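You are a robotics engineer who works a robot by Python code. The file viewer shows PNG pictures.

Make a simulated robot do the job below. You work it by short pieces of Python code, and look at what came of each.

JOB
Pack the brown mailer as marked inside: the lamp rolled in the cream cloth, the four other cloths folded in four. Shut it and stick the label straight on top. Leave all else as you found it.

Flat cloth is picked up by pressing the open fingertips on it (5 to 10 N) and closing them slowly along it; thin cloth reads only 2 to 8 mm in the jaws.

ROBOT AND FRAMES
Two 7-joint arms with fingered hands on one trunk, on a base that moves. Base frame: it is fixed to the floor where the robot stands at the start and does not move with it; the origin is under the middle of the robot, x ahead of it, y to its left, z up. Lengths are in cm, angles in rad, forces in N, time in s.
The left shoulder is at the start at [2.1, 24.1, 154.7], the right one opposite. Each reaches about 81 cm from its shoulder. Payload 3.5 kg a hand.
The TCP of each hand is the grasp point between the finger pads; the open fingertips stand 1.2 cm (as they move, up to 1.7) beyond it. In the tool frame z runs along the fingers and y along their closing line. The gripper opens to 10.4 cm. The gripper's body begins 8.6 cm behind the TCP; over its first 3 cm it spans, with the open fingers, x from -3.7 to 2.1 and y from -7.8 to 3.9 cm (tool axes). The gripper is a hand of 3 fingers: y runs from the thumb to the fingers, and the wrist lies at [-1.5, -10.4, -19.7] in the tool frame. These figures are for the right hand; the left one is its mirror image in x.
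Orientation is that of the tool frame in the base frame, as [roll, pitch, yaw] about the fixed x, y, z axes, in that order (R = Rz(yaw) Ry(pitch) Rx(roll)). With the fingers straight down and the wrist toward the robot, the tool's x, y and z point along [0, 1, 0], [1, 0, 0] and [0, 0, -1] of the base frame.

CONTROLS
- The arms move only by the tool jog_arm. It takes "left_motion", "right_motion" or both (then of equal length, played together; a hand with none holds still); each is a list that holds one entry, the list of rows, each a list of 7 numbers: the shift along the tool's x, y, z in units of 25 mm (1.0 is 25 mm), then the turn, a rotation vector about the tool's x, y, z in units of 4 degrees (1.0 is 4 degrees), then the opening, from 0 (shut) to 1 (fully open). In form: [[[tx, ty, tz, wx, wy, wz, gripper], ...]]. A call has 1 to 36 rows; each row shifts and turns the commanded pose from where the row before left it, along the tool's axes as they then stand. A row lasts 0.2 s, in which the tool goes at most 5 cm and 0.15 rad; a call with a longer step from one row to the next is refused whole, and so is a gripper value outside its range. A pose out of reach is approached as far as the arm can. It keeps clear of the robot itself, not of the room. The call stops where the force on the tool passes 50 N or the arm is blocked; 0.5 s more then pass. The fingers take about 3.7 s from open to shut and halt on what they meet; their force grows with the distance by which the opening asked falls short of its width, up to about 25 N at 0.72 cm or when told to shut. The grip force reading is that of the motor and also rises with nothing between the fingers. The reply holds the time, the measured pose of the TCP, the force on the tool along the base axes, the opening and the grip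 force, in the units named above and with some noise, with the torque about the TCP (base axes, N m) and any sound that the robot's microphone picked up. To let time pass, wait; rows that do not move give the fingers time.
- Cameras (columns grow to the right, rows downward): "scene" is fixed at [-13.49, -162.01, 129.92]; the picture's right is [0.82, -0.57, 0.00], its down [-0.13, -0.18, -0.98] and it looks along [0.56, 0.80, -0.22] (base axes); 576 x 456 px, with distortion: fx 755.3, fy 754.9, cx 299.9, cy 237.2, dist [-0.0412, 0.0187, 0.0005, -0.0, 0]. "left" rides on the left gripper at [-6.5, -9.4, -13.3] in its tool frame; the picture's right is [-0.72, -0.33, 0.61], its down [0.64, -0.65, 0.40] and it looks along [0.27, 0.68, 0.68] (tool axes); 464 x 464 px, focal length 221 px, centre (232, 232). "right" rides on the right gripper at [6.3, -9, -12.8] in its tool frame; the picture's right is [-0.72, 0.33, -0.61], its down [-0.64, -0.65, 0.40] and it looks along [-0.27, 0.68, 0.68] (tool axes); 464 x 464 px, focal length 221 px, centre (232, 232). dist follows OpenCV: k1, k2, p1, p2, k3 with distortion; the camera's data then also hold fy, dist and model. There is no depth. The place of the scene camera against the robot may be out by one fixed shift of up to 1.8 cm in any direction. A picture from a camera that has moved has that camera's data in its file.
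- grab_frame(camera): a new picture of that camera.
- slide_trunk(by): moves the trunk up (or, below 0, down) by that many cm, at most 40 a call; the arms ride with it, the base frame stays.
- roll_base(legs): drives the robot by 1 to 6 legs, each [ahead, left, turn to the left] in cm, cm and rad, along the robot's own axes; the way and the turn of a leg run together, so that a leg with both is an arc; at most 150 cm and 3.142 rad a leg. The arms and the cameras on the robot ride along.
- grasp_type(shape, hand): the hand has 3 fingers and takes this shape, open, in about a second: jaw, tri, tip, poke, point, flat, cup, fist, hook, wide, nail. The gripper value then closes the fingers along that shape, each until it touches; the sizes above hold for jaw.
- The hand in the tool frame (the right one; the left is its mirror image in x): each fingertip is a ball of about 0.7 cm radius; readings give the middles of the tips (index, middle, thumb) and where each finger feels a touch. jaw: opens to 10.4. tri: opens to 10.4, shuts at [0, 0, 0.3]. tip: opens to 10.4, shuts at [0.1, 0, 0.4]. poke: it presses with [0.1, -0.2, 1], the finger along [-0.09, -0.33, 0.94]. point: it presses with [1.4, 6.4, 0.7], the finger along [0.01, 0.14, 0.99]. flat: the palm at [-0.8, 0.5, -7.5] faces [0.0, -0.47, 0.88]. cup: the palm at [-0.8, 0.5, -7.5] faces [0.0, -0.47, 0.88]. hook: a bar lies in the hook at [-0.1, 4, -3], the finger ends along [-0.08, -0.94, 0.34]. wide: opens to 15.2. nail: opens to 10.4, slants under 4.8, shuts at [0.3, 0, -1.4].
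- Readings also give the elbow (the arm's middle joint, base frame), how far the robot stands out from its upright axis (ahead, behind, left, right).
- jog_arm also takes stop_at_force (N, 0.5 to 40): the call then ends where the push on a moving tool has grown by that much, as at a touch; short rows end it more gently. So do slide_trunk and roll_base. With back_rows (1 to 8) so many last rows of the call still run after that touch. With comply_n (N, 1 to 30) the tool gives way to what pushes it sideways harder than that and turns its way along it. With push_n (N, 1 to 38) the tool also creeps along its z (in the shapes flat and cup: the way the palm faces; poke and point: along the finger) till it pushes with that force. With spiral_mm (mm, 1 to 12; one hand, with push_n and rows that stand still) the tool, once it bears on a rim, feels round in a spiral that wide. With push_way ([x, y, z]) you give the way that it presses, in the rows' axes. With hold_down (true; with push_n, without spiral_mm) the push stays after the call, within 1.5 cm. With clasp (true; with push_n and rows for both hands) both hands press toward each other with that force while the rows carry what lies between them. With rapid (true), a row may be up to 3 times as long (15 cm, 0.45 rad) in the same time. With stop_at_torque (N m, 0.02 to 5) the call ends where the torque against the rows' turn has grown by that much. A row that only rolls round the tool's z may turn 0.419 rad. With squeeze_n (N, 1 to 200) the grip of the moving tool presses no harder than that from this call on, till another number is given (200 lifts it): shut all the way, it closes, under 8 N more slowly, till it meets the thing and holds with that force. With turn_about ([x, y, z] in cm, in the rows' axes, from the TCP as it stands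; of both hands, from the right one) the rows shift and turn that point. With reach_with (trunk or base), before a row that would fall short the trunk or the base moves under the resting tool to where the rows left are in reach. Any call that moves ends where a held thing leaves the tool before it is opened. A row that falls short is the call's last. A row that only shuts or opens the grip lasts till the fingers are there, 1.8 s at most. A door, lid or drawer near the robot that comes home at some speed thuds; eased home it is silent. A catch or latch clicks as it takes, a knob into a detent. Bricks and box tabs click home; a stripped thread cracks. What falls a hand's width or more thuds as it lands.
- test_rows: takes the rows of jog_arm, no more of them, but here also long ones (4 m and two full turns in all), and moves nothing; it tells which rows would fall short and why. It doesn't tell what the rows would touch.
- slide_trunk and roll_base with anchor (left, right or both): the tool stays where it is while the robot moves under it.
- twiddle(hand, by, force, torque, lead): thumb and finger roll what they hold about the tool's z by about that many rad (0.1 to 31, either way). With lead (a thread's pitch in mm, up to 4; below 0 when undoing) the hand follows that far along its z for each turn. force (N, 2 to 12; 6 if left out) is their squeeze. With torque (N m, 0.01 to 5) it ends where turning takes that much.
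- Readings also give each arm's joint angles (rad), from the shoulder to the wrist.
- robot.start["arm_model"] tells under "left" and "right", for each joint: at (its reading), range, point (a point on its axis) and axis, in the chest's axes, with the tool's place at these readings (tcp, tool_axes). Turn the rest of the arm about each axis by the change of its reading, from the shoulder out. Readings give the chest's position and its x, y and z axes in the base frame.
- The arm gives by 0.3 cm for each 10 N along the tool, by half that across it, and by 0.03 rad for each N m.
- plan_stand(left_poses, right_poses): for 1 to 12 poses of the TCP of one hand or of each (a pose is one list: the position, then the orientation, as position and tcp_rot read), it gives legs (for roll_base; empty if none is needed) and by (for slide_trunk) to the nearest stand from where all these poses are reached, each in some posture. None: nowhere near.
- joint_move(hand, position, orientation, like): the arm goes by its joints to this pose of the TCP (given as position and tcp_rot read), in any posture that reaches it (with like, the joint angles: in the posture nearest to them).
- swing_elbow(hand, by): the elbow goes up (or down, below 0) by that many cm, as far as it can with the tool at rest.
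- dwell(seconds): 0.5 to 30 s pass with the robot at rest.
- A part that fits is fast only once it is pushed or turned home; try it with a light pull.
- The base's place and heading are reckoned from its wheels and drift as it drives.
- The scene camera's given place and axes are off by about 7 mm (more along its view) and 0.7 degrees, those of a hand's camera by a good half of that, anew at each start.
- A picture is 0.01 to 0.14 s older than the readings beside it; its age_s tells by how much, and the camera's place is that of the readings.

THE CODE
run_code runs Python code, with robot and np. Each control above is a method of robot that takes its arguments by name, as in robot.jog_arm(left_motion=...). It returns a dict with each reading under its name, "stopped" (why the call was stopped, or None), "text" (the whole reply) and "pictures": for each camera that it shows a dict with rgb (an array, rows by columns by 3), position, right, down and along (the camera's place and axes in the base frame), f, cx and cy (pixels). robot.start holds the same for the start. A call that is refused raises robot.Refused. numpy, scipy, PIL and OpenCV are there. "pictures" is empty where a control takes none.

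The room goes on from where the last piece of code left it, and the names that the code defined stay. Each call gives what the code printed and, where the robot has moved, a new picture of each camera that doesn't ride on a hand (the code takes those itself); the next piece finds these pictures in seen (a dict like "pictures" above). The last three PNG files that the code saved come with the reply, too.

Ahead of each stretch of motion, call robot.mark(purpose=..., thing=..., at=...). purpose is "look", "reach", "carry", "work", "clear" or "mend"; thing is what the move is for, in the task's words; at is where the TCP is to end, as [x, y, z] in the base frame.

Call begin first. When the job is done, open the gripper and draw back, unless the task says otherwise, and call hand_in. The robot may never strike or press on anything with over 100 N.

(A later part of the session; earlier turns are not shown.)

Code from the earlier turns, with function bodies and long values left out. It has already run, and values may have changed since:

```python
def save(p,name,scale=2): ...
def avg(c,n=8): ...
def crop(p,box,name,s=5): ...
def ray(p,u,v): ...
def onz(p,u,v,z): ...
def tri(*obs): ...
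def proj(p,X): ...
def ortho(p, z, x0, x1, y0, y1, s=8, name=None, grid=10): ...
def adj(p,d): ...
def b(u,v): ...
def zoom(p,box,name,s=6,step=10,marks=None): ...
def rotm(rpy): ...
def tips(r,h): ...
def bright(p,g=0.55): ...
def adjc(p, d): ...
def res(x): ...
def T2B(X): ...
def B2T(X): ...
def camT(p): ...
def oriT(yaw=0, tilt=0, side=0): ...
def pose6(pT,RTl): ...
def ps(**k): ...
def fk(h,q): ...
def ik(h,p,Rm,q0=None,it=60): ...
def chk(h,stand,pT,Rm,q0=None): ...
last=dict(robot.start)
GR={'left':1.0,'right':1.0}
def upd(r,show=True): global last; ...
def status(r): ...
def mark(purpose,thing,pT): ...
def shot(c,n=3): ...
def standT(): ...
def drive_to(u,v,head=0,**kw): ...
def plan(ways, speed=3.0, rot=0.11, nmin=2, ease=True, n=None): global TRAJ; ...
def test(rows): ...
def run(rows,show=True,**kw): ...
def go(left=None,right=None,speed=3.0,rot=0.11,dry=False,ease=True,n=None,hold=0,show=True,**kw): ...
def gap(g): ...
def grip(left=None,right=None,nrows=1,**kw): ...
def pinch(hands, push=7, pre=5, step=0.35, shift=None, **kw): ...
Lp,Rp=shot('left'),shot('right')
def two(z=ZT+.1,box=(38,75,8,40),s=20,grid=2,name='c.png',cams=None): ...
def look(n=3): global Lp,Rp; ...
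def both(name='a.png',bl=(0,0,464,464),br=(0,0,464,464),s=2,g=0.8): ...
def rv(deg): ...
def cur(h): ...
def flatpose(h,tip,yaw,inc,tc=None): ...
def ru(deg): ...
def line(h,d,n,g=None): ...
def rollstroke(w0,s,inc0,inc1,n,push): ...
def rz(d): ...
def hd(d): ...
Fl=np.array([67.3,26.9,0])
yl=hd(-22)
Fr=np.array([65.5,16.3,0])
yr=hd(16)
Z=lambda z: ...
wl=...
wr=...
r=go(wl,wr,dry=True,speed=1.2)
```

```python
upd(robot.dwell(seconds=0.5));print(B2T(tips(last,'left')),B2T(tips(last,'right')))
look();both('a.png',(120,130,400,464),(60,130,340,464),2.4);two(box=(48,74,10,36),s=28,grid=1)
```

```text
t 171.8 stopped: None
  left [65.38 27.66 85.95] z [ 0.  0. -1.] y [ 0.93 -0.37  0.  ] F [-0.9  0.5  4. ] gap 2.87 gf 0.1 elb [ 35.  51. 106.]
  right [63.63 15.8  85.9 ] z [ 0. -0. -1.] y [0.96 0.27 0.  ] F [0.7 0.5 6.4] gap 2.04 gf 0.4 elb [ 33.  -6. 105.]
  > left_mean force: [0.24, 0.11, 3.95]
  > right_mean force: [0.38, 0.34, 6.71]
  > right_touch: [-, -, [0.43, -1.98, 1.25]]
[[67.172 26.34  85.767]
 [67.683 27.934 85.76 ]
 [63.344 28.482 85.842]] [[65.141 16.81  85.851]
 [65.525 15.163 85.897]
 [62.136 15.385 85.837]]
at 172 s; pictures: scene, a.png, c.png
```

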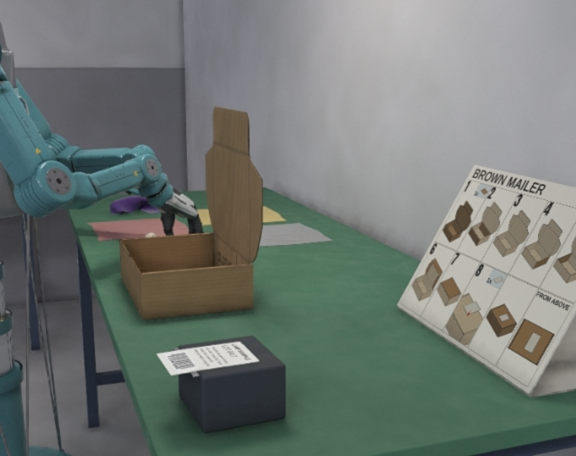

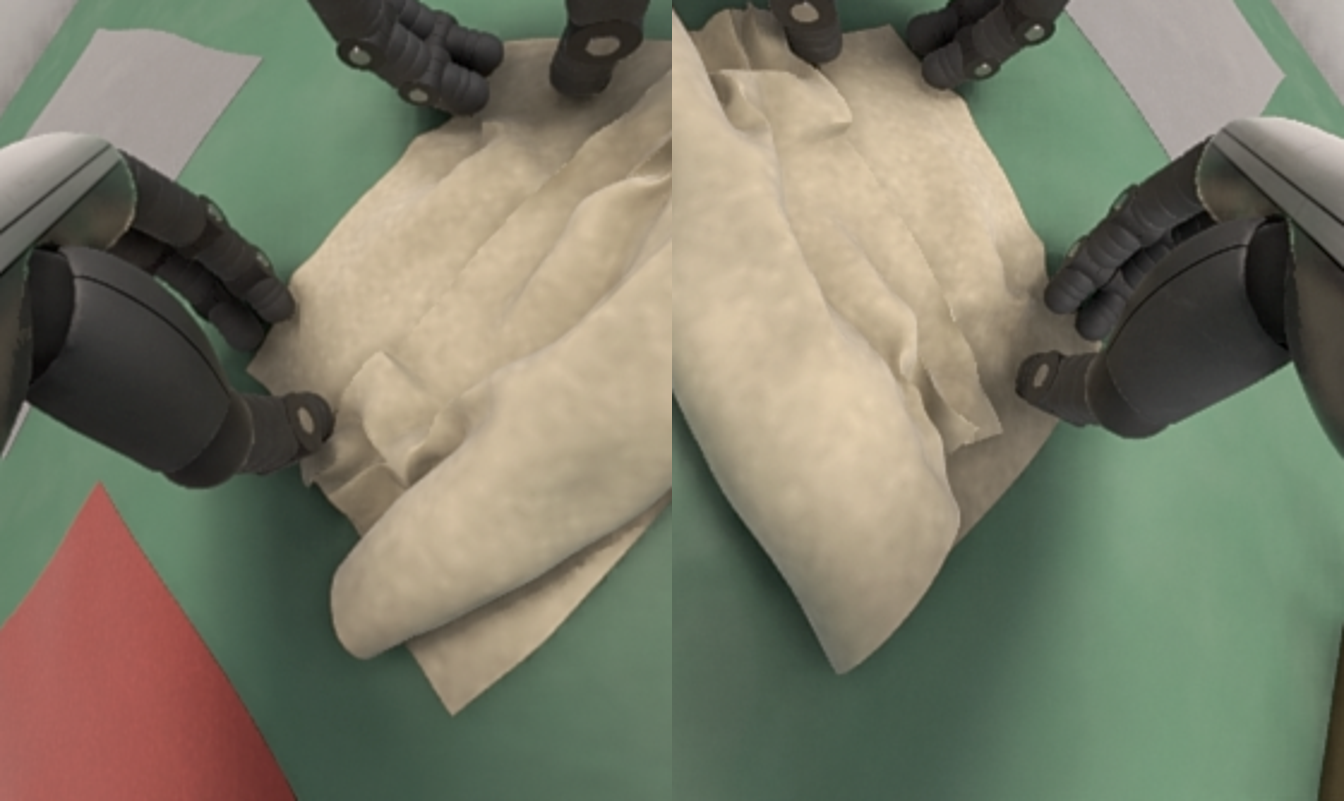

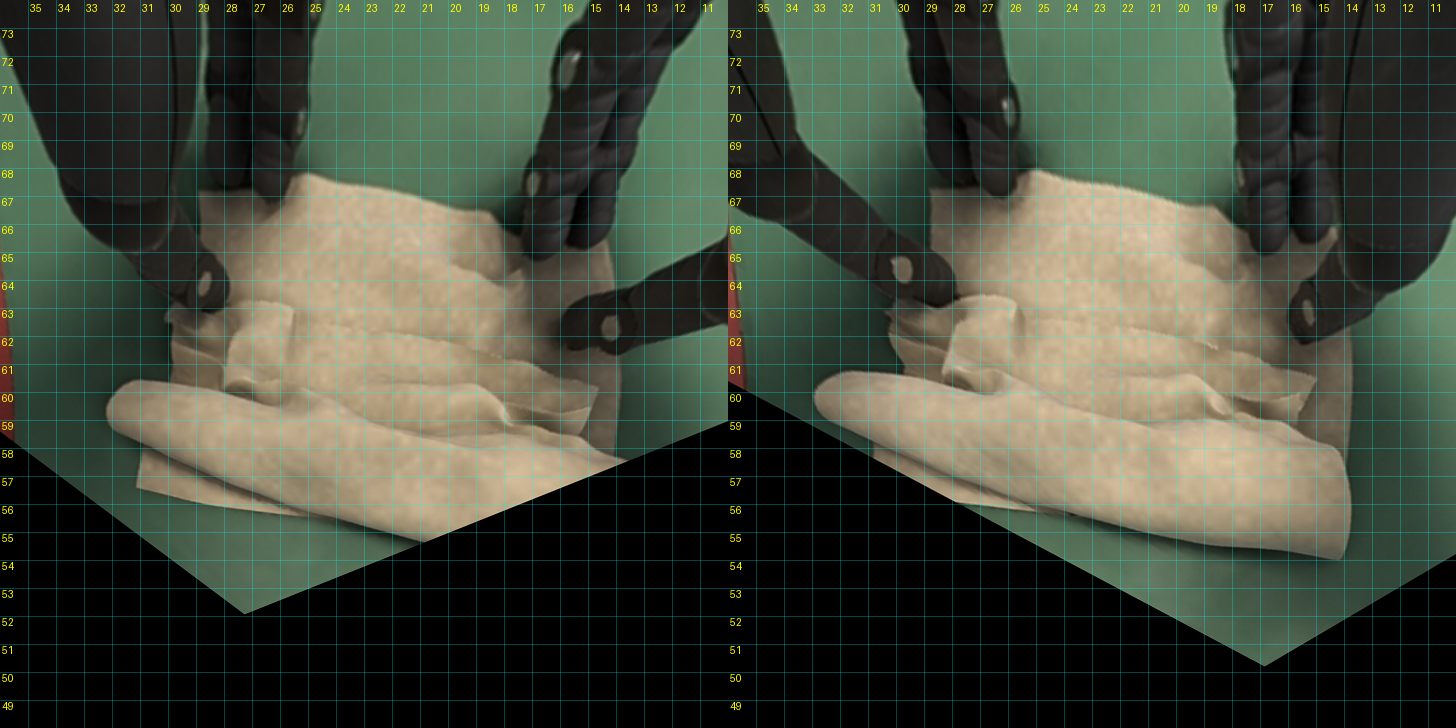

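```python
mark('work','cream cloth',[63.3,15.7,85.7])
rows={'left':[[0,0,0,0,0,0,GR['left']]]*3,'right':[[0,-0.15/2.5,0,0,0,0,gap(2.9)]]*3}
run(rows,show=False);print(B2T(tips(last,'right')))
pinch(['left','right'],push=7,pre=2);print(last['left_fingertips'],last['right_fingertips'])
look();both('a.png',(120,130,400,464),(60,130,340,464),2.4);two(box=(48,74,10,36),s=28,grid=1)
```

```text
[[65.042 16.869 85.786]
 [65.69  15.245 85.86 ]
 [61.056 14.978 85.932]]
t 177.7 stopped: None
  left [65.39 27.59 85.64] z [ 0.01 -0.   -1.  ] y [ 0.93 -0.37  0.01] F [-0.7 -0.1  8.1] gap 0.14 gf 25.4 elb [ 35.  51. 106.]
  right [63.23 15.62 85.71] z [ 0. -0. -1.] y [0.96 0.27 0.  ] F [1.4 0.6 4. ] gap 0.31 gf 24.3 elb [ 32.  -7. 105.]
  > left_mean force: [0.13, -0.09, 6.68]
  > left_touch: [[-0.44, 0.67, 1.09], -, -]
  > right_mean force: [0.78, 0.02, 6.49]
  > left joints allow a turn about the tool's z of: [1.396, -0.873]
  > right joints allow a turn about the tool's z of: [1.047, -1.92]
[[-0.83, 0.49, 0.34], [1.23, 0.53, 0.19], [-0.03, -0.28, 0.11]] [[0.9, -0.16, -0.01], [-1.0, 0.6, 0.11], [0.0, 0.42, -0.25]]
at 179 s; pictures: scene, a.png, c.png
```

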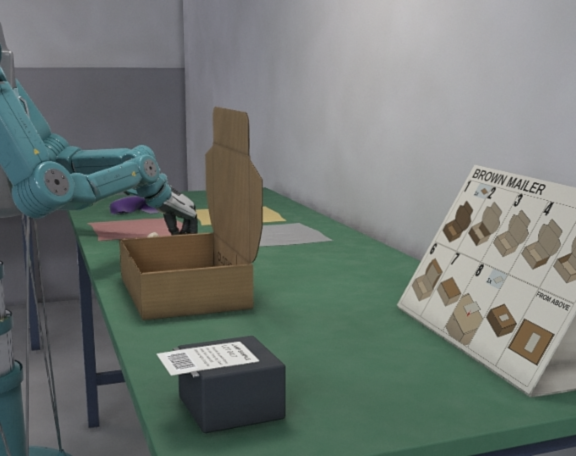

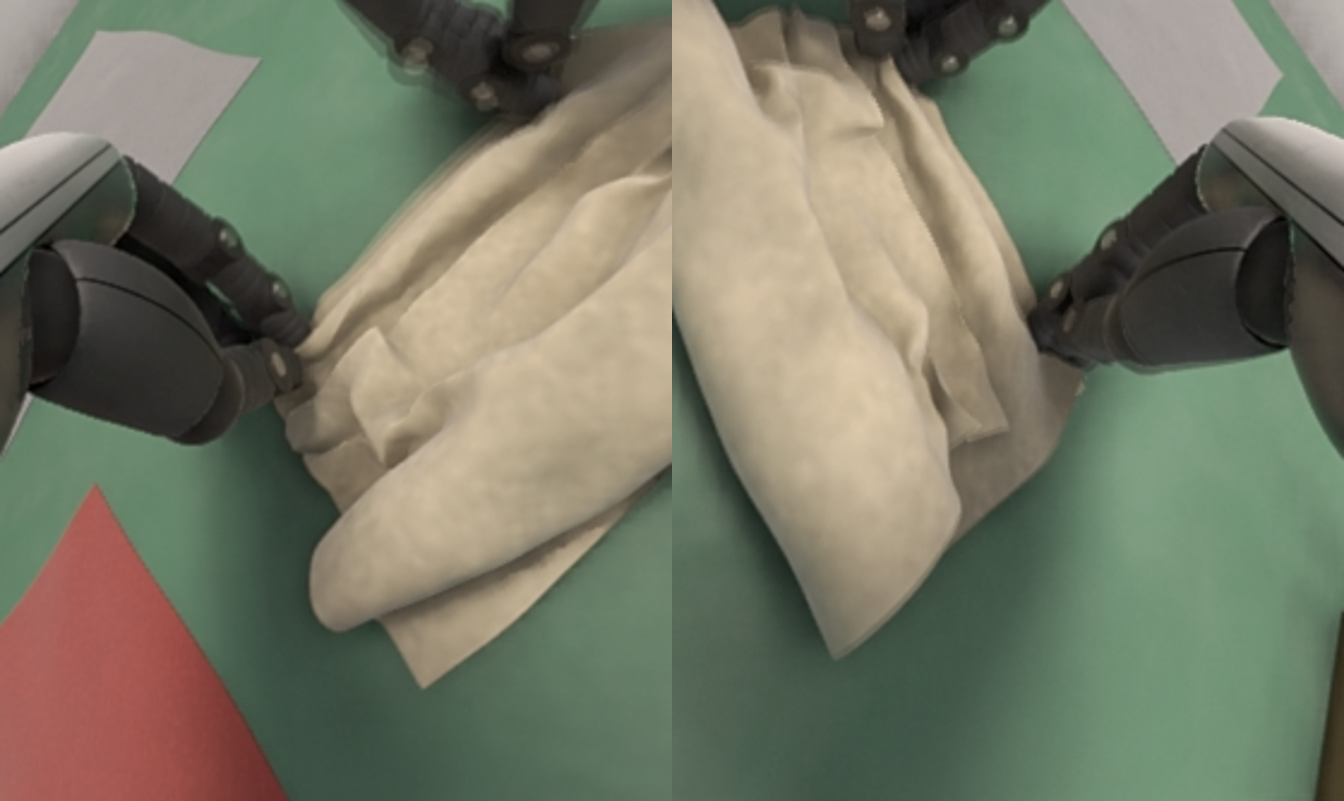

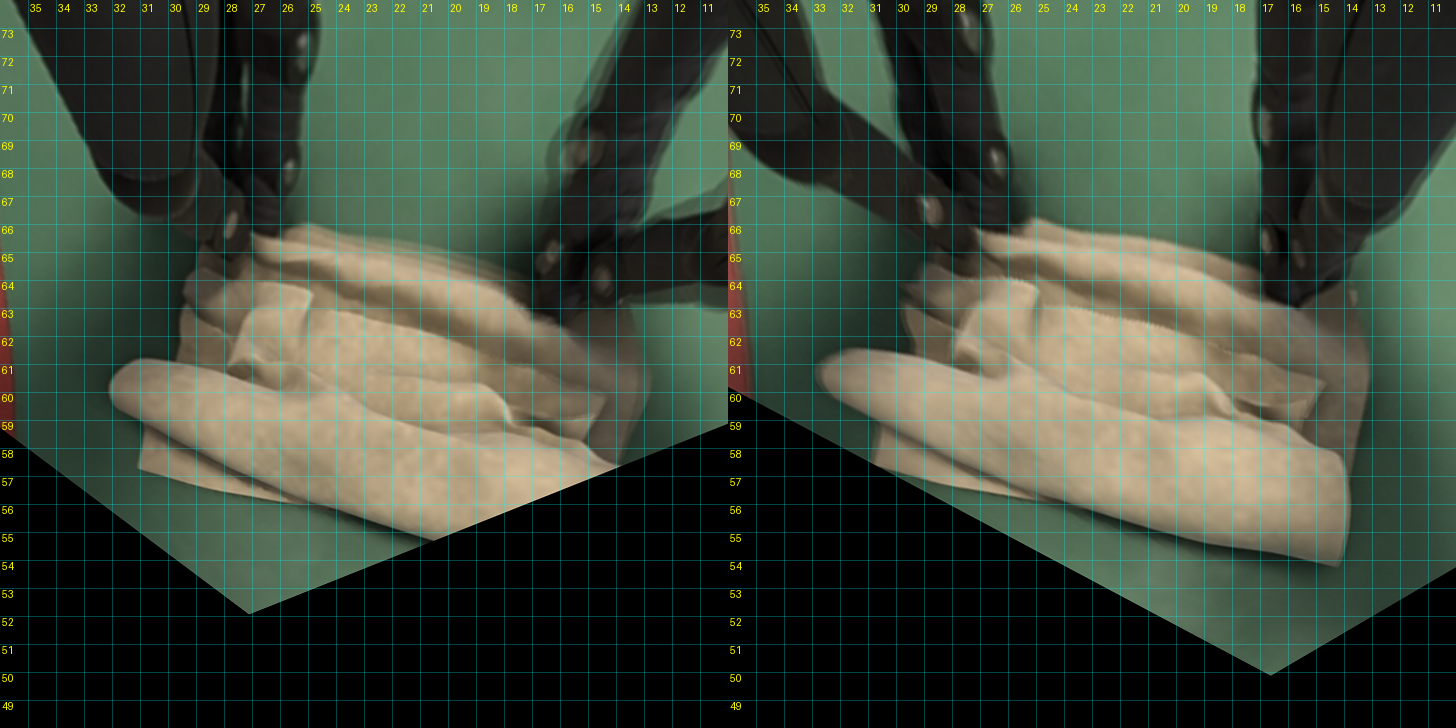

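```python
wl=[([64.5,27.7,88.2],None,None),([61.3,28,90.4],None,None),([58.5,28.3,92.8],None,None)]
wr=[([62.2,15.8,88.9],None,None),([59.2,16,91.4],None,None),([57,16.2,92.7],None,None)]
mark('work','cream cloth',wr[-1][0]);go(wl,wr,speed=1.0)
look();both('a.png',(120,130,464,464),(0,130,340,464),2.2);two(box=(44,74,10,42))
```

```text
t 180.6 stopped: stopped in row 2 (right hand): the held thing left the tool; the commanded pose is now the measured one
  left [65.27 27.55 86.13] z [ 0. -0. -1.] y [ 0.93 -0.37  0.  ] F [-0.1  0.2  0.7] gap 0.0 gf 25.2 elb [ 35.  51. 106.]
  right [63.16 15.62 86.27] z [-0.   -0.01 -1.  ] y [ 0.96  0.27 -0.  ] F [ 0.3 -0.1  0.7] gap 0.0 gf 25.1 elb [ 32.  -7. 105.]
  > left joints allow a turn about the tool's z of: [1.571, -0.873]
  > right joints allow a turn about the tool's z of: [1.047, -1.92]
  > stopped in row 2 (right hand): the held thing left the tool; the commanded pose is now the measured one
at 182 s; pictures: scene, a.png, c.png
```

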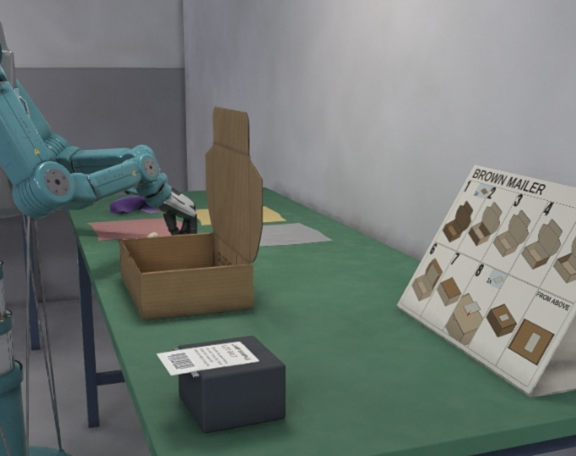

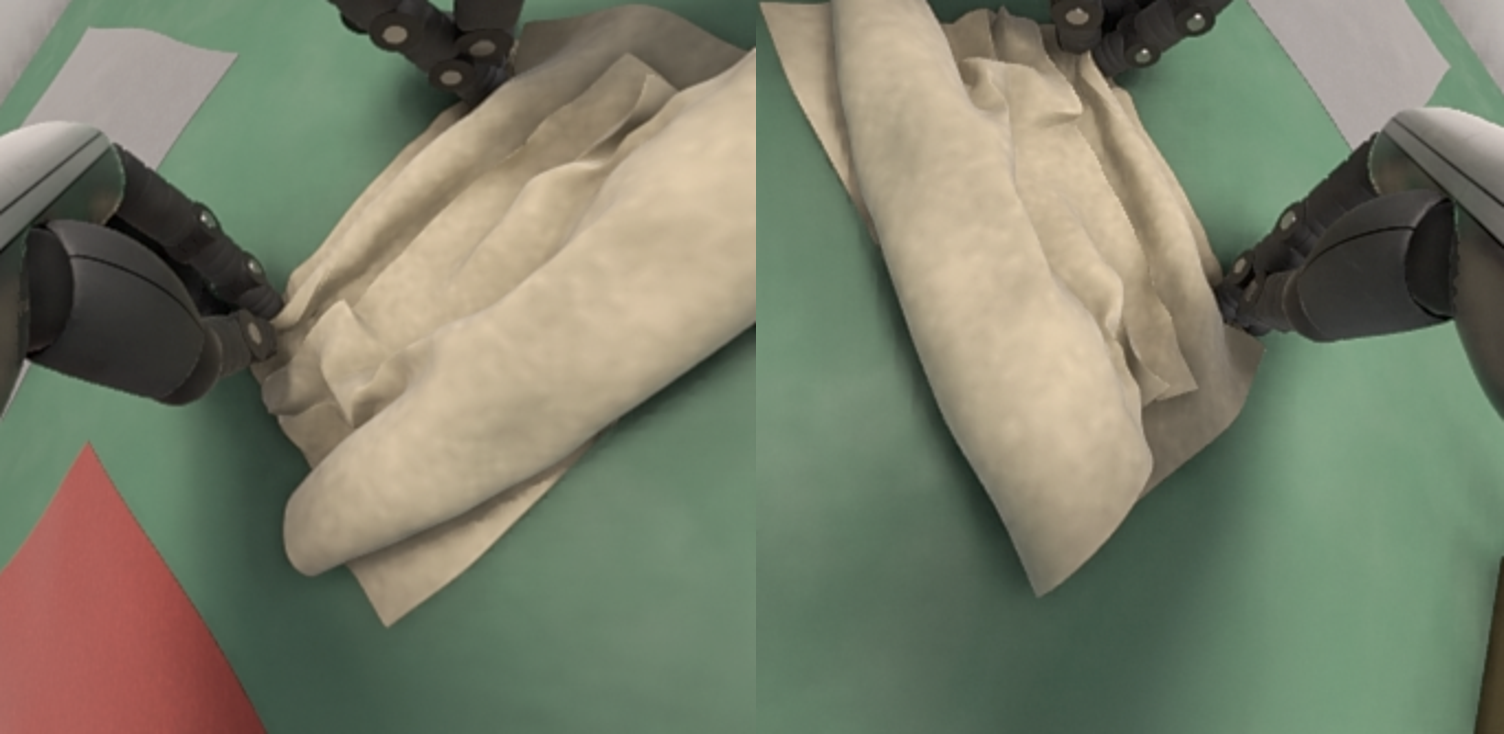

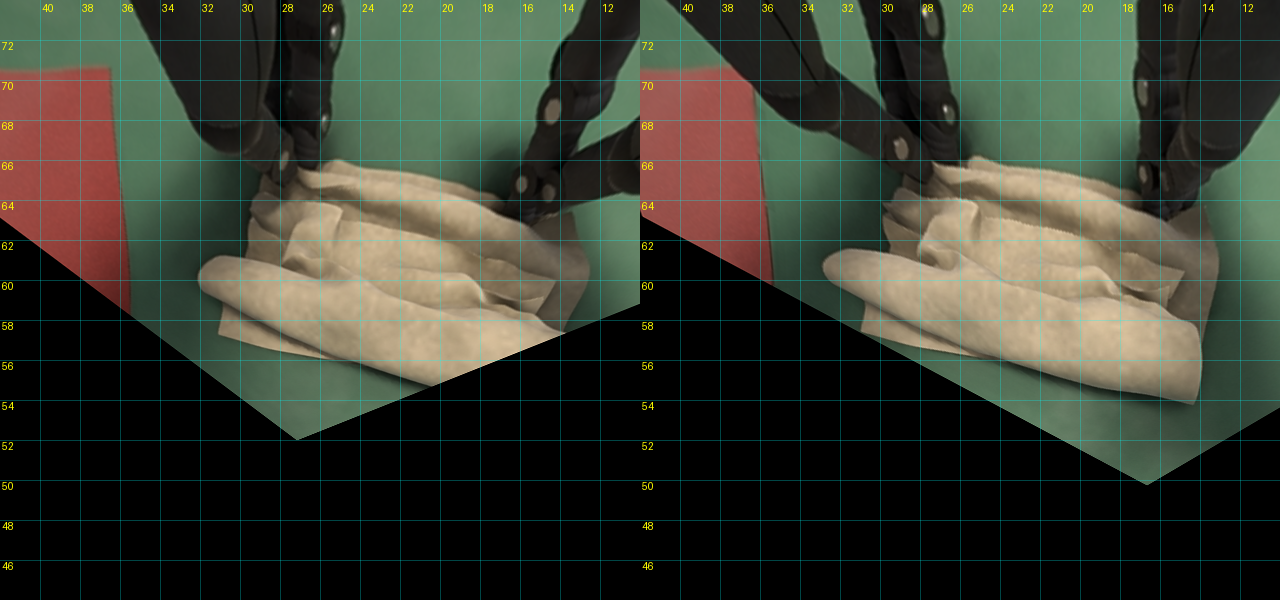

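```python
go(wl,wr,speed=1.0)
look();both('a.png',(120,130,464,464),(0,130,340,464),2.2);two(box=(44,74,10,42))
```

```text
t 187.4 stopped: None
  left [58.57 28.27 92.75] z [ 0. -0. -1.] y [ 0.93 -0.37  0.01] F [-0.3 -0.1  0. ] gap 0.0 gf 24.4 elb [ 32.  54. 105.]
  right [57.02 16.14 92.63] z [-0.   -0.01 -1.  ] y [ 0.96  0.27 -0.  ] F [ 0.8 -0.1  0. ] gap 0.0 gf 16.5 elb [ 30.  -8. 105.]
  > left joints allow a turn about the tool's z of: [3.491, -0.873]
  > right joints allow a turn about the tool's z of: [1.047, -3.84]
at 187 s; pictures: scene, a.png, c.png
```

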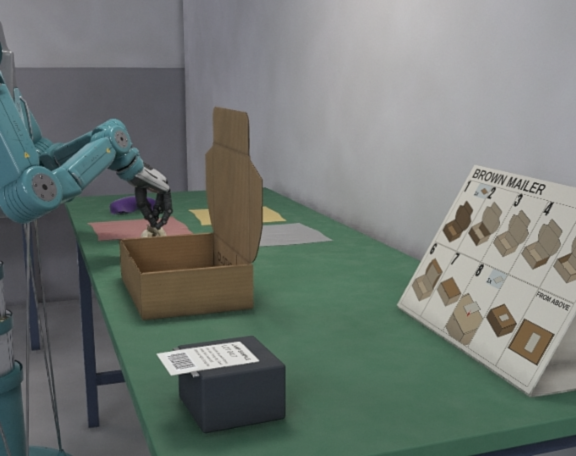

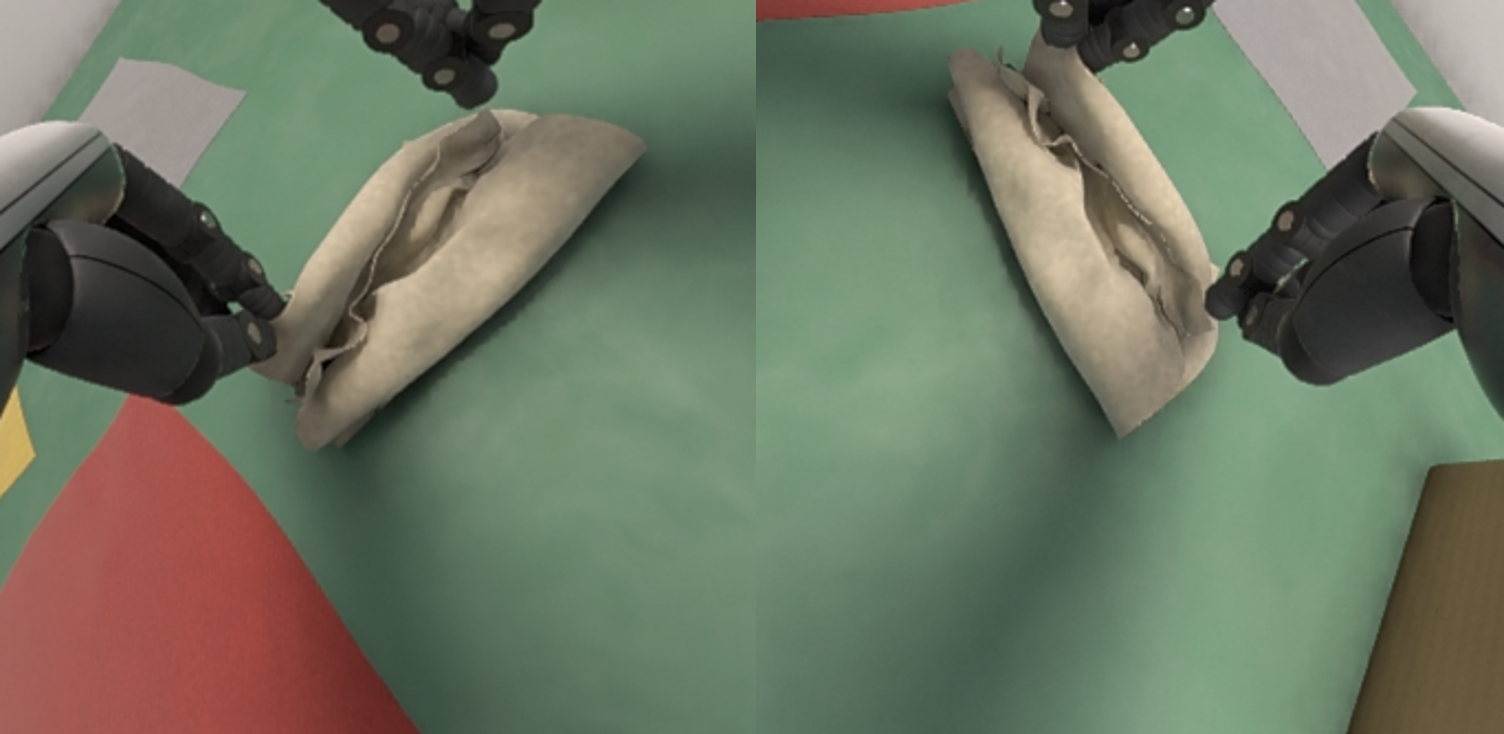

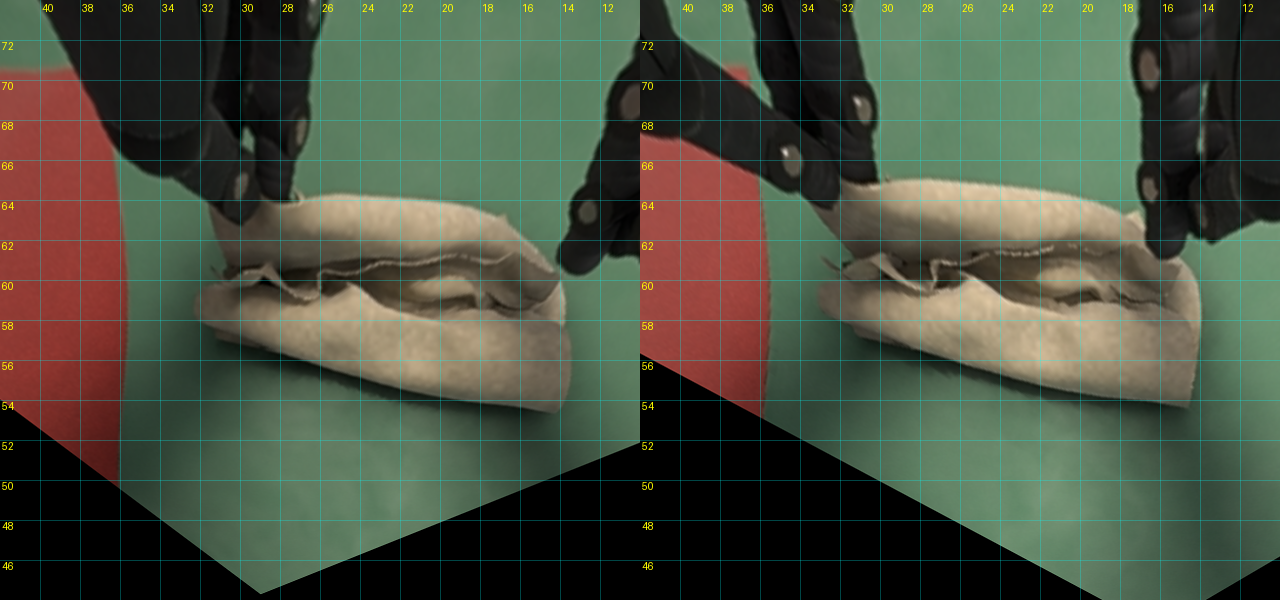

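```python
look(6);print(last['right_fingertips'],last['left_fingertips'])
def epi(pa,uv,pb,zs):
    return proj(pb,[onz(pa,*uv,z) for z in zs])
zoom(bright(Lp,.85),(235,160,425,345),'a.png',5,10);zoom(bright(Rp,.85),(75,130,240,340),'b.png',5,10)
Sp=shot('scene',6);zoom(bright(Sp,.85),(120,195,200,255),'c.png',12,10)
print(tri((Lp,303,195),(Rp,208.6,251.4)))
```

```text
[[0.86, -0.31, 0.28], [-1.44, 0.51, 0.5], [-0.31, 0.1, -0.13]] [[-0.66, 0.54, 0.29], [1.16, 0.46, 0.29], [0.11, -0.26, 0.04]]
(array([62.34, 17.44, 86.31]), [0.01, 0.01])
at 187 s; pictures: a.png, b.png, c.png
```

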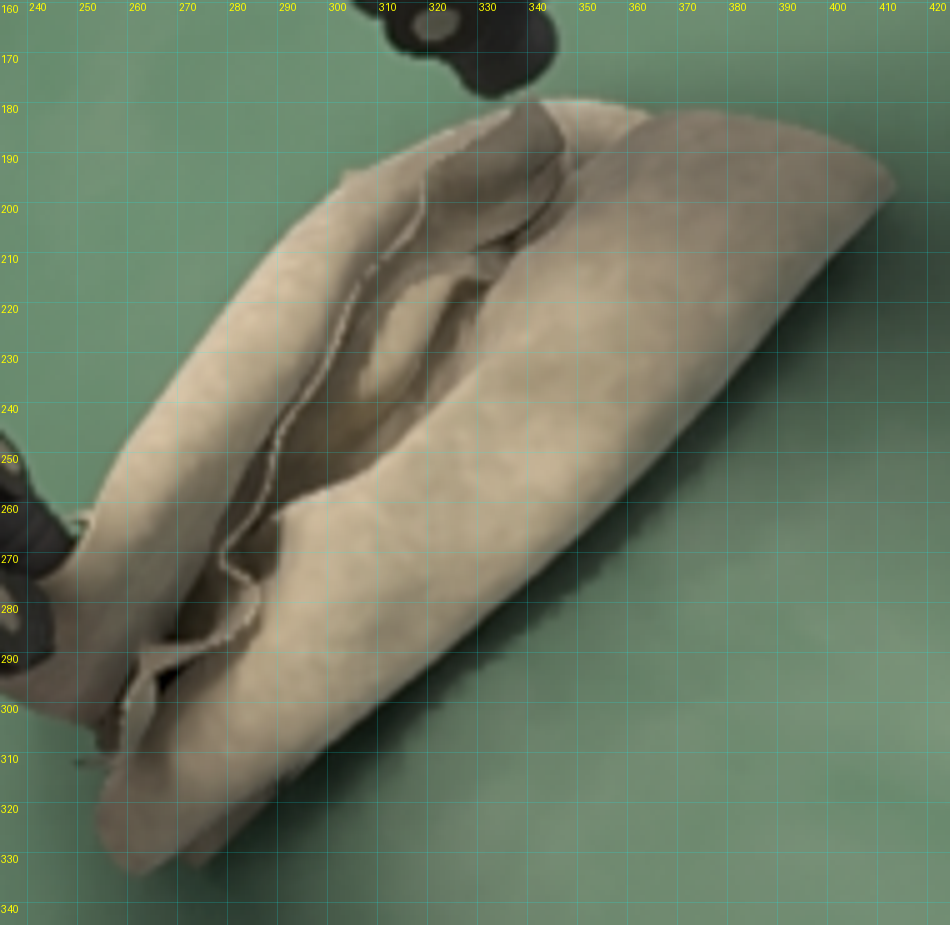

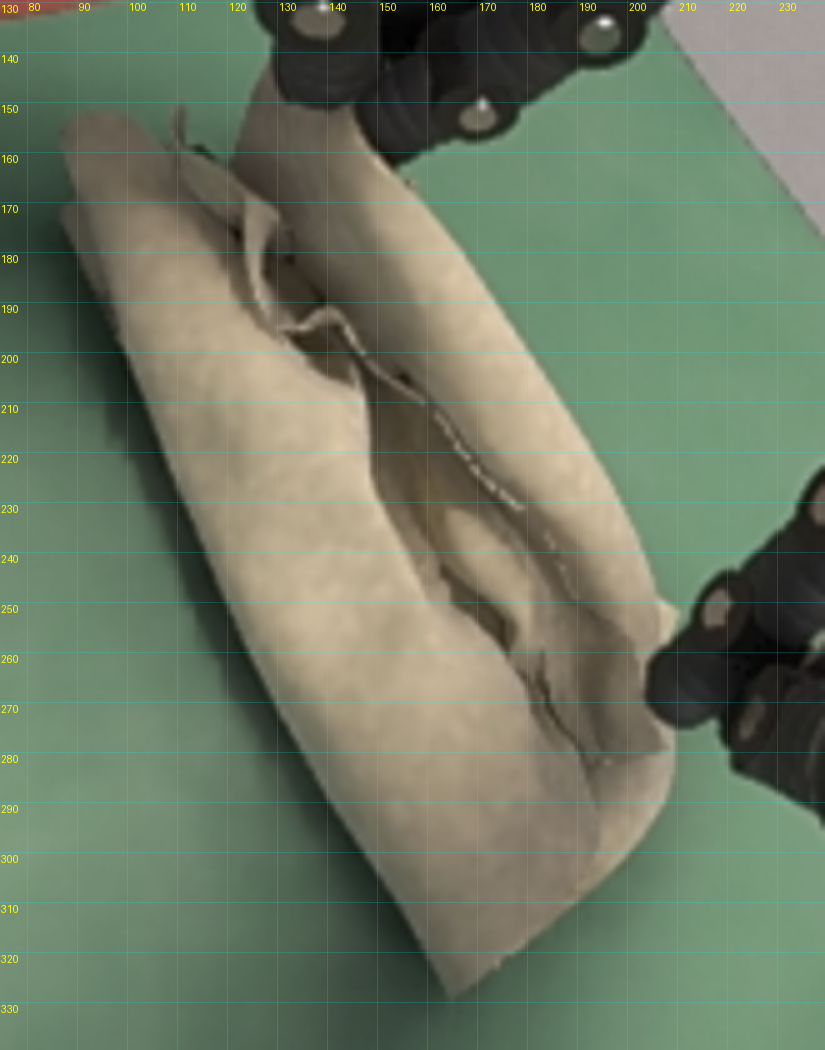

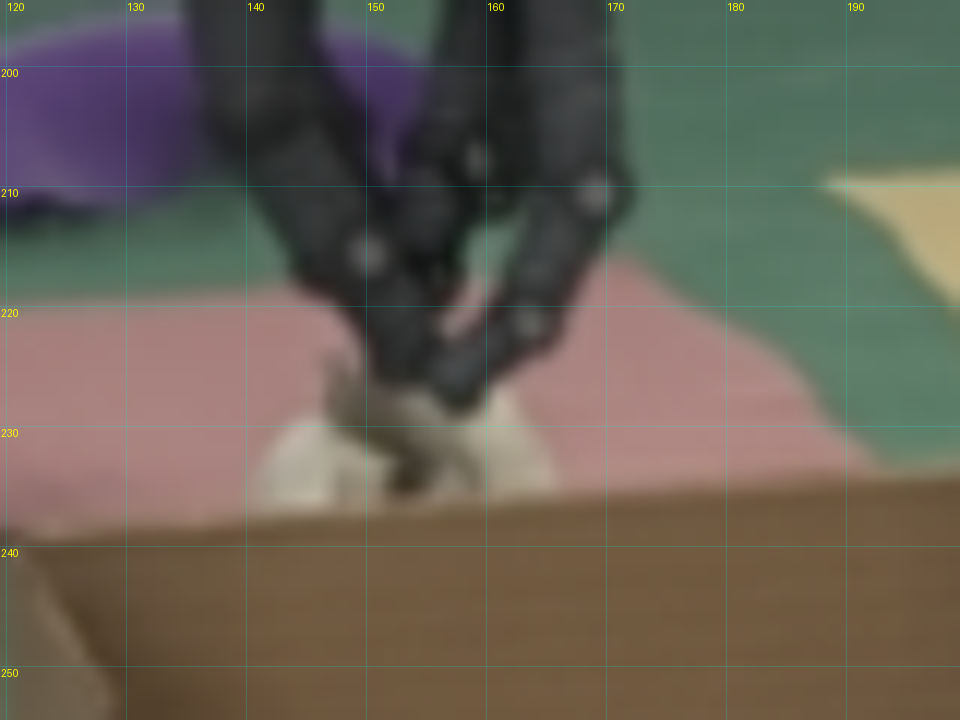

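```python
for n_,a_,b_ in [('left fold',(274,333),(87,172)),('inner1',(286,280),(131,195)),('inner2',(278,270),(141,192)),('innerR',(341,179),(207,278)),('inner tipL',(249,312),(111,151)),('right near',(413,197),(165,329)),('kink',(290,263),(146,203)),('pinch bit',(250,263),(157,167))]:
    print(n_,tri((Lp,*a_),(Rp,*b_)))
```

```text
left fold (array([57.24, 31.2 , 85.08]), [0.09, 0.09])
inner1 (array([57.34, 26.17, 88.49]), [0.09, 0.09])
inner2 (array([58.04, 25.84, 89.14]), [0.0, 0.0])
innerR (array([58.08, 15.92, 88.75]), [0.1, 0.1])
inner tipL (array([58.27, 30.36, 89.04]), [0.02, 0.02])
right near (array([53.12, 14.93, 86.39]), [0.07, 0.07])
kink (array([57.55, 24.74, 89.19]), [0.13, 0.13])
pinch bit (array([59.51, 26.65, 91.17]), [0.06, 0.06])
at 187 s; pictures: none, as the robot has not moved
```

```python
GR['right']=0
wl=[([61.5,28,90.8],None,None),([64.8,27.8,88.3],None,None),([66.3,27.7,86.5],None,None)]
wr=[([60,14.5,93],None,gap(1.6)),([63,14.5,92],oriT(14),gap(3.2)),([63.5,15,90.5],None,gap(3.8))]
mark('mend','cream cloth',wl[-1][0]);go(wl,wr,speed=1.2,hold=2)
look();both('a.png',(120,130,464,464),(0,130,340,464),2.2);two(box=(48,74,10,36),s=28,grid=1)
```

```text
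t 190.1 stopped: None
  left [66.24 27.75 86.51] z [ 0. -0. -1.] y [ 0.93 -0.37  0.  ] F [-0.4 -0.   0. ] gap 0.0 gf 24.7 elb [ 36.  51. 106.]
  right [63.5  15.07 90.5 ] z [ 0. -0. -1.] y [0.97 0.24 0.  ] F [ 0.6 -0.4 -0.1] gap 3.56 gf 0.1 elb [ 33.  -7. 106.]
  > left_mean force: [-0.15, -0.16, 0.01]
  > right_mean force: [0.35, -0.41, -0.08]
  > left joints allow a turn about the tool's z of: [1.396, -0.873]
  > right joints allow a turn about the tool's z of: [1.222, -2.269]
at 190 s; pictures: scene, a.png, c.png
```

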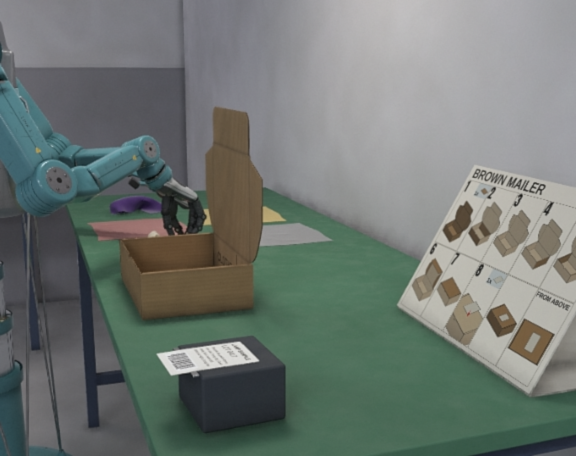

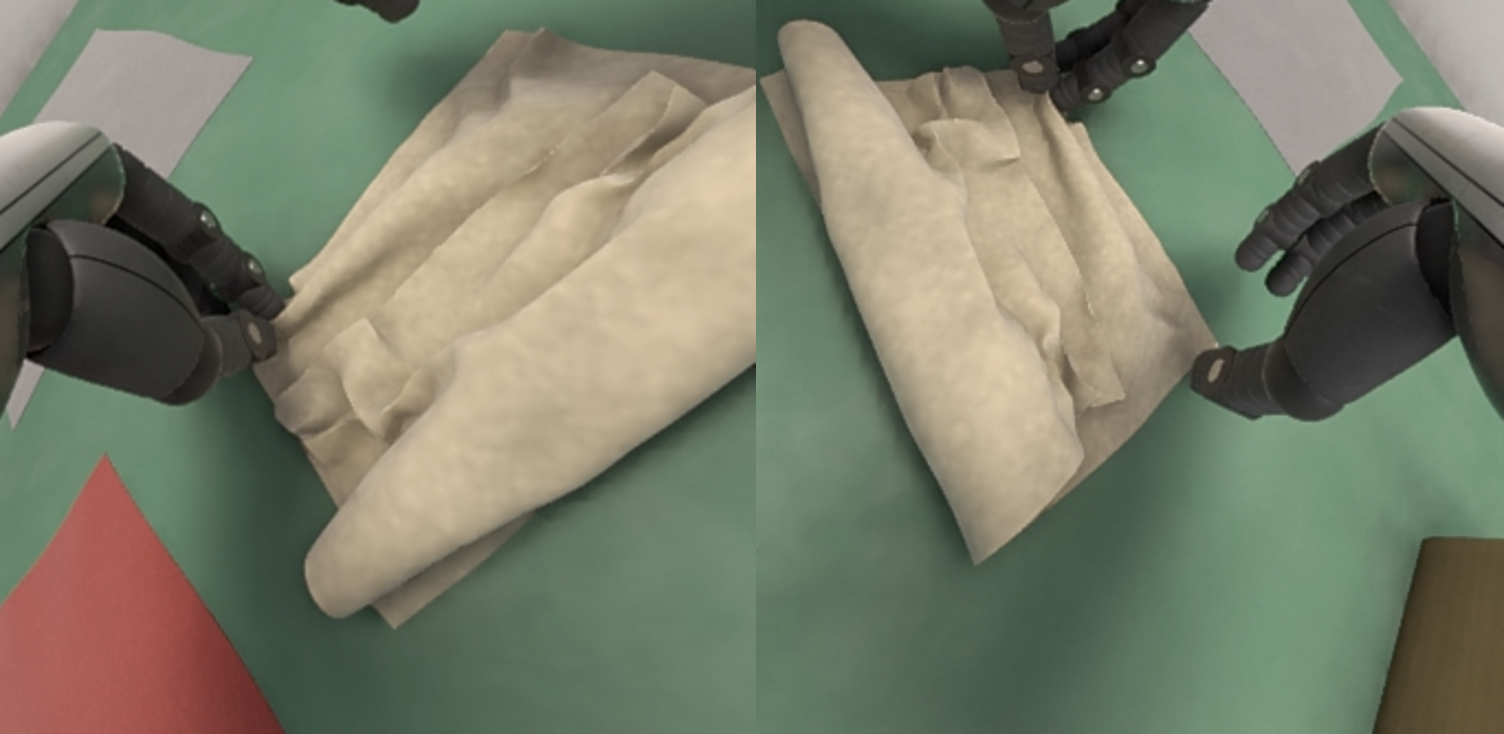

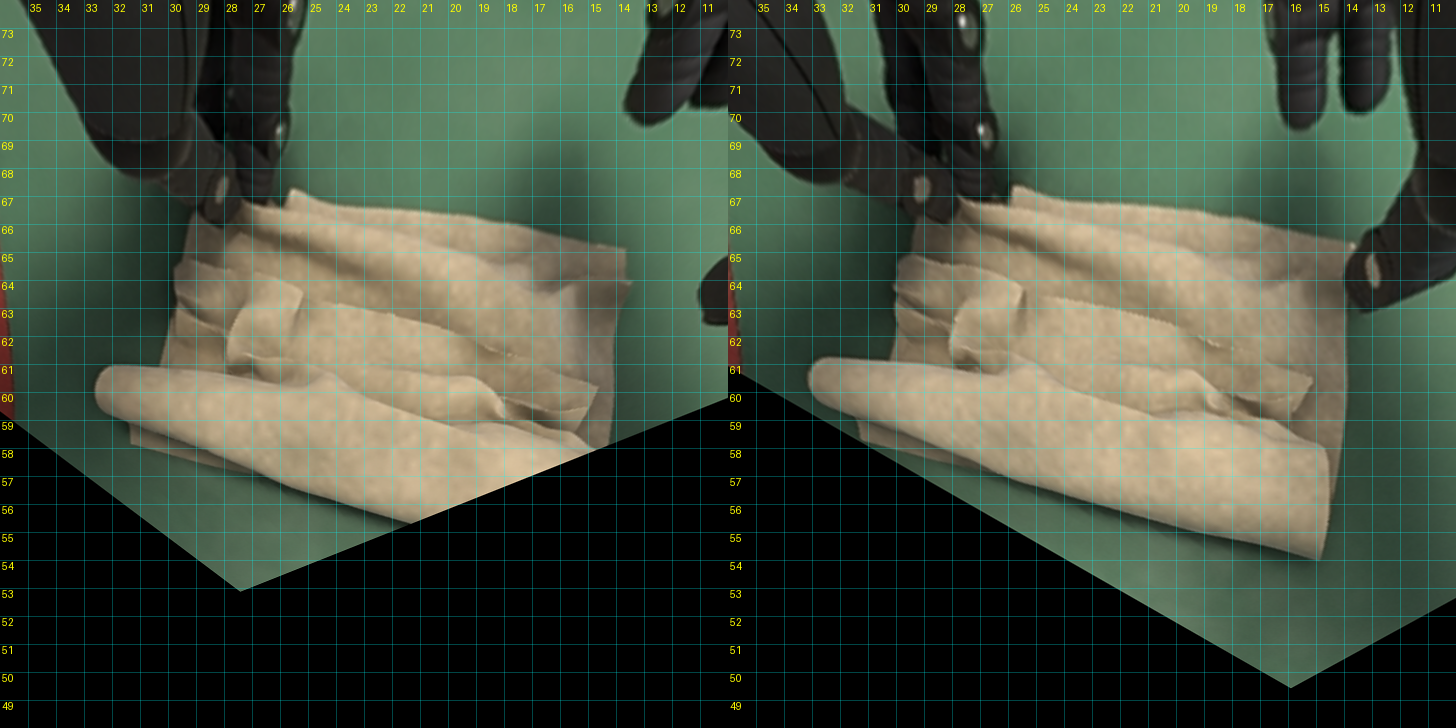

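```python
wr=[([62.75,15.2,88.3],oriT(14,1.5),gap(2.8)),([62.75,15.2,86.6],None,None)]
mark('mend','cream cloth',wr[-1][0]);go(right=wr,speed=1.0,hold=2,show=False);print(B2T(tips(last,'right')))
pinch(['right'],push=7,pre=5,step=0.3);print(last['right_fingertips'])
look();both('a.png',(120,130,464,464),(0,130,340,464),2.2)
```

```text
[[64.605 16.246 86.255]
 [64.969 14.626 86.31 ]
 [60.51  14.652 86.188]]
t 196.9 stopped: None
  left [66.19 27.78 86.53] z [ 0. -0. -1.] y [ 0.93 -0.37  0.  ] F [ 0.2 -0.1 -0.2] gap 0.0 gf 24.8 elb [ 36.  51. 106.]
  right [62.81 15.44 85.75] z [ 0.03  0.01 -1.  ] y [0.97 0.25 0.03] F [0.6 2.2 7.4] gap 0.44 gf 24.6 elb [ 31.  -7. 105.]
  > left_mean force: [-0.16, -0.07, -0.08]
  > right_mean force: [0.15, -0.11, 6.19]
  > right_touch: [[0.48, 0.91, 1.05], -, -]
  > right joints allow a turn about the tool's z of: [0.873, -2.094]
[[0.2, 0.85, 0.33], [-1.08, 0.49, 0.22], [-0.14, -0.38, 0.12]]
at 198 s; pictures: scene, a.png
```

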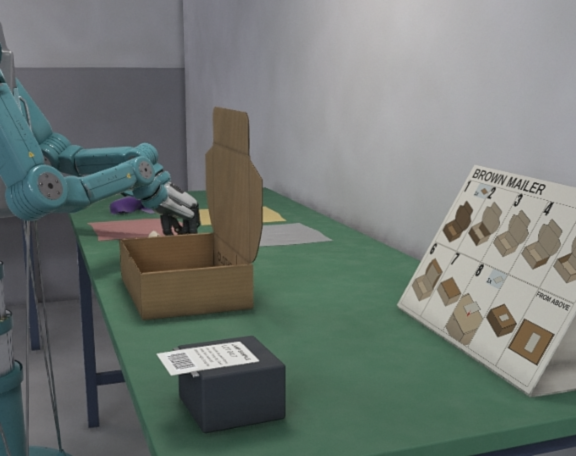

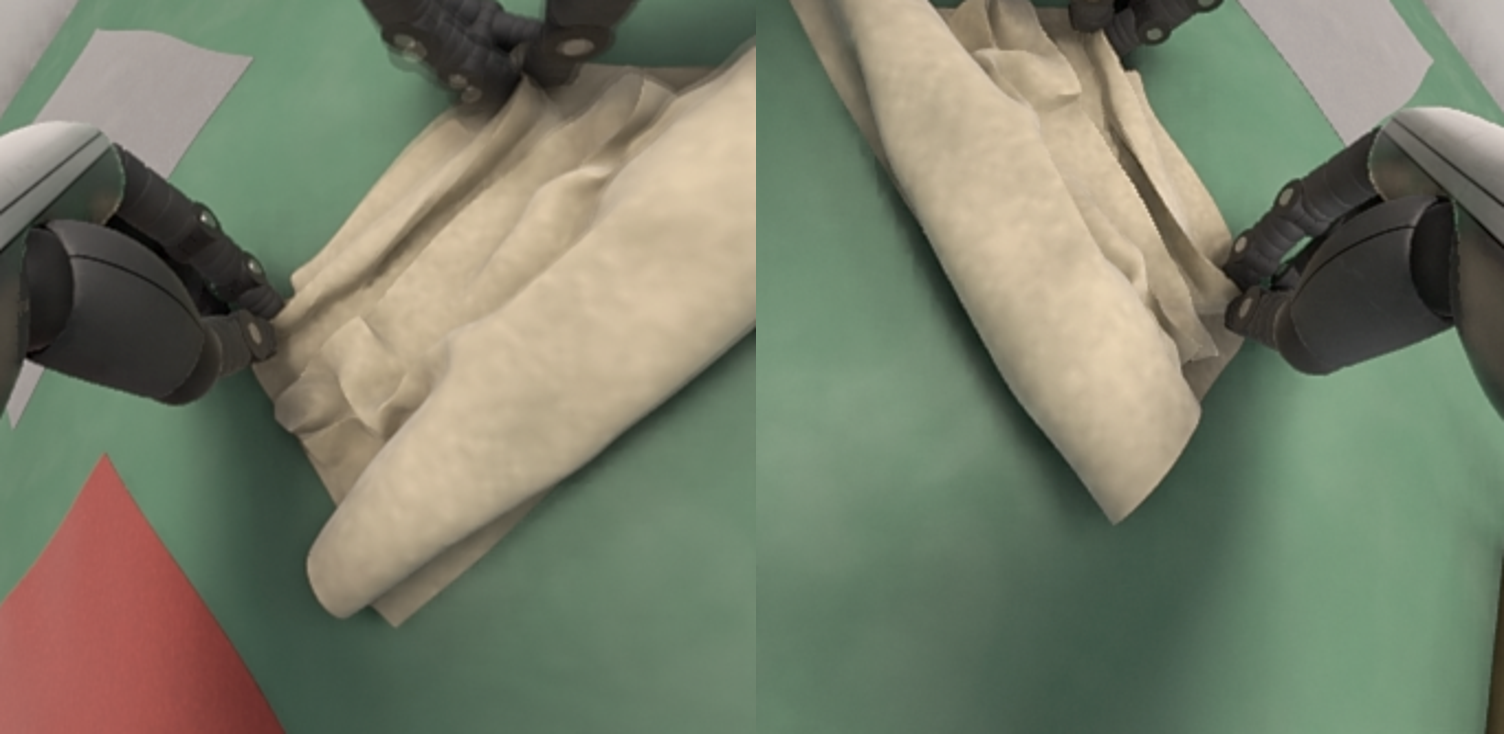

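```python
wl=[([65.3,27.8,88.6],None,None),([61.3,28.1,91.1],None,None),([57.5,28.4,94.3],None,None)]
wr=[([62.2,15.5,87.8],None,None),([59.8,15.8,89.8],None,None),([57,16.1,92.2],None,None)]
mark('work','cream cloth',wr[-1][0]);r=go(wl,wr,speed=1.0)
look();both('a.png',(120,130,464,464),(0,130,340,464),2.2);two(box=(44,74,10,42))
```

```text
t 201.2 stopped: None
  left [57.58 28.38 94.3 ] z [ 0. -0. -1.] y [ 0.93 -0.37  0.  ] F [-0.1 -0.7 -0.1] gap 0.0 gf 25.0 elb [ 32.  54. 105.]
  right [57.01 15.88 92.12] z [ 0.02  0.   -1.  ] y [0.97 0.24 0.02] F [ 0.8  0.2 -0.2] gap 0.2 gf 25.5 elb [ 28.  -8. 104.]
  > left joints allow a turn about the tool's z of: [3.665, -0.873]
  > right joints allow a turn about the tool's z of: [0.873, -4.014]
at 201 s; pictures: scene, a.png, c.png
```

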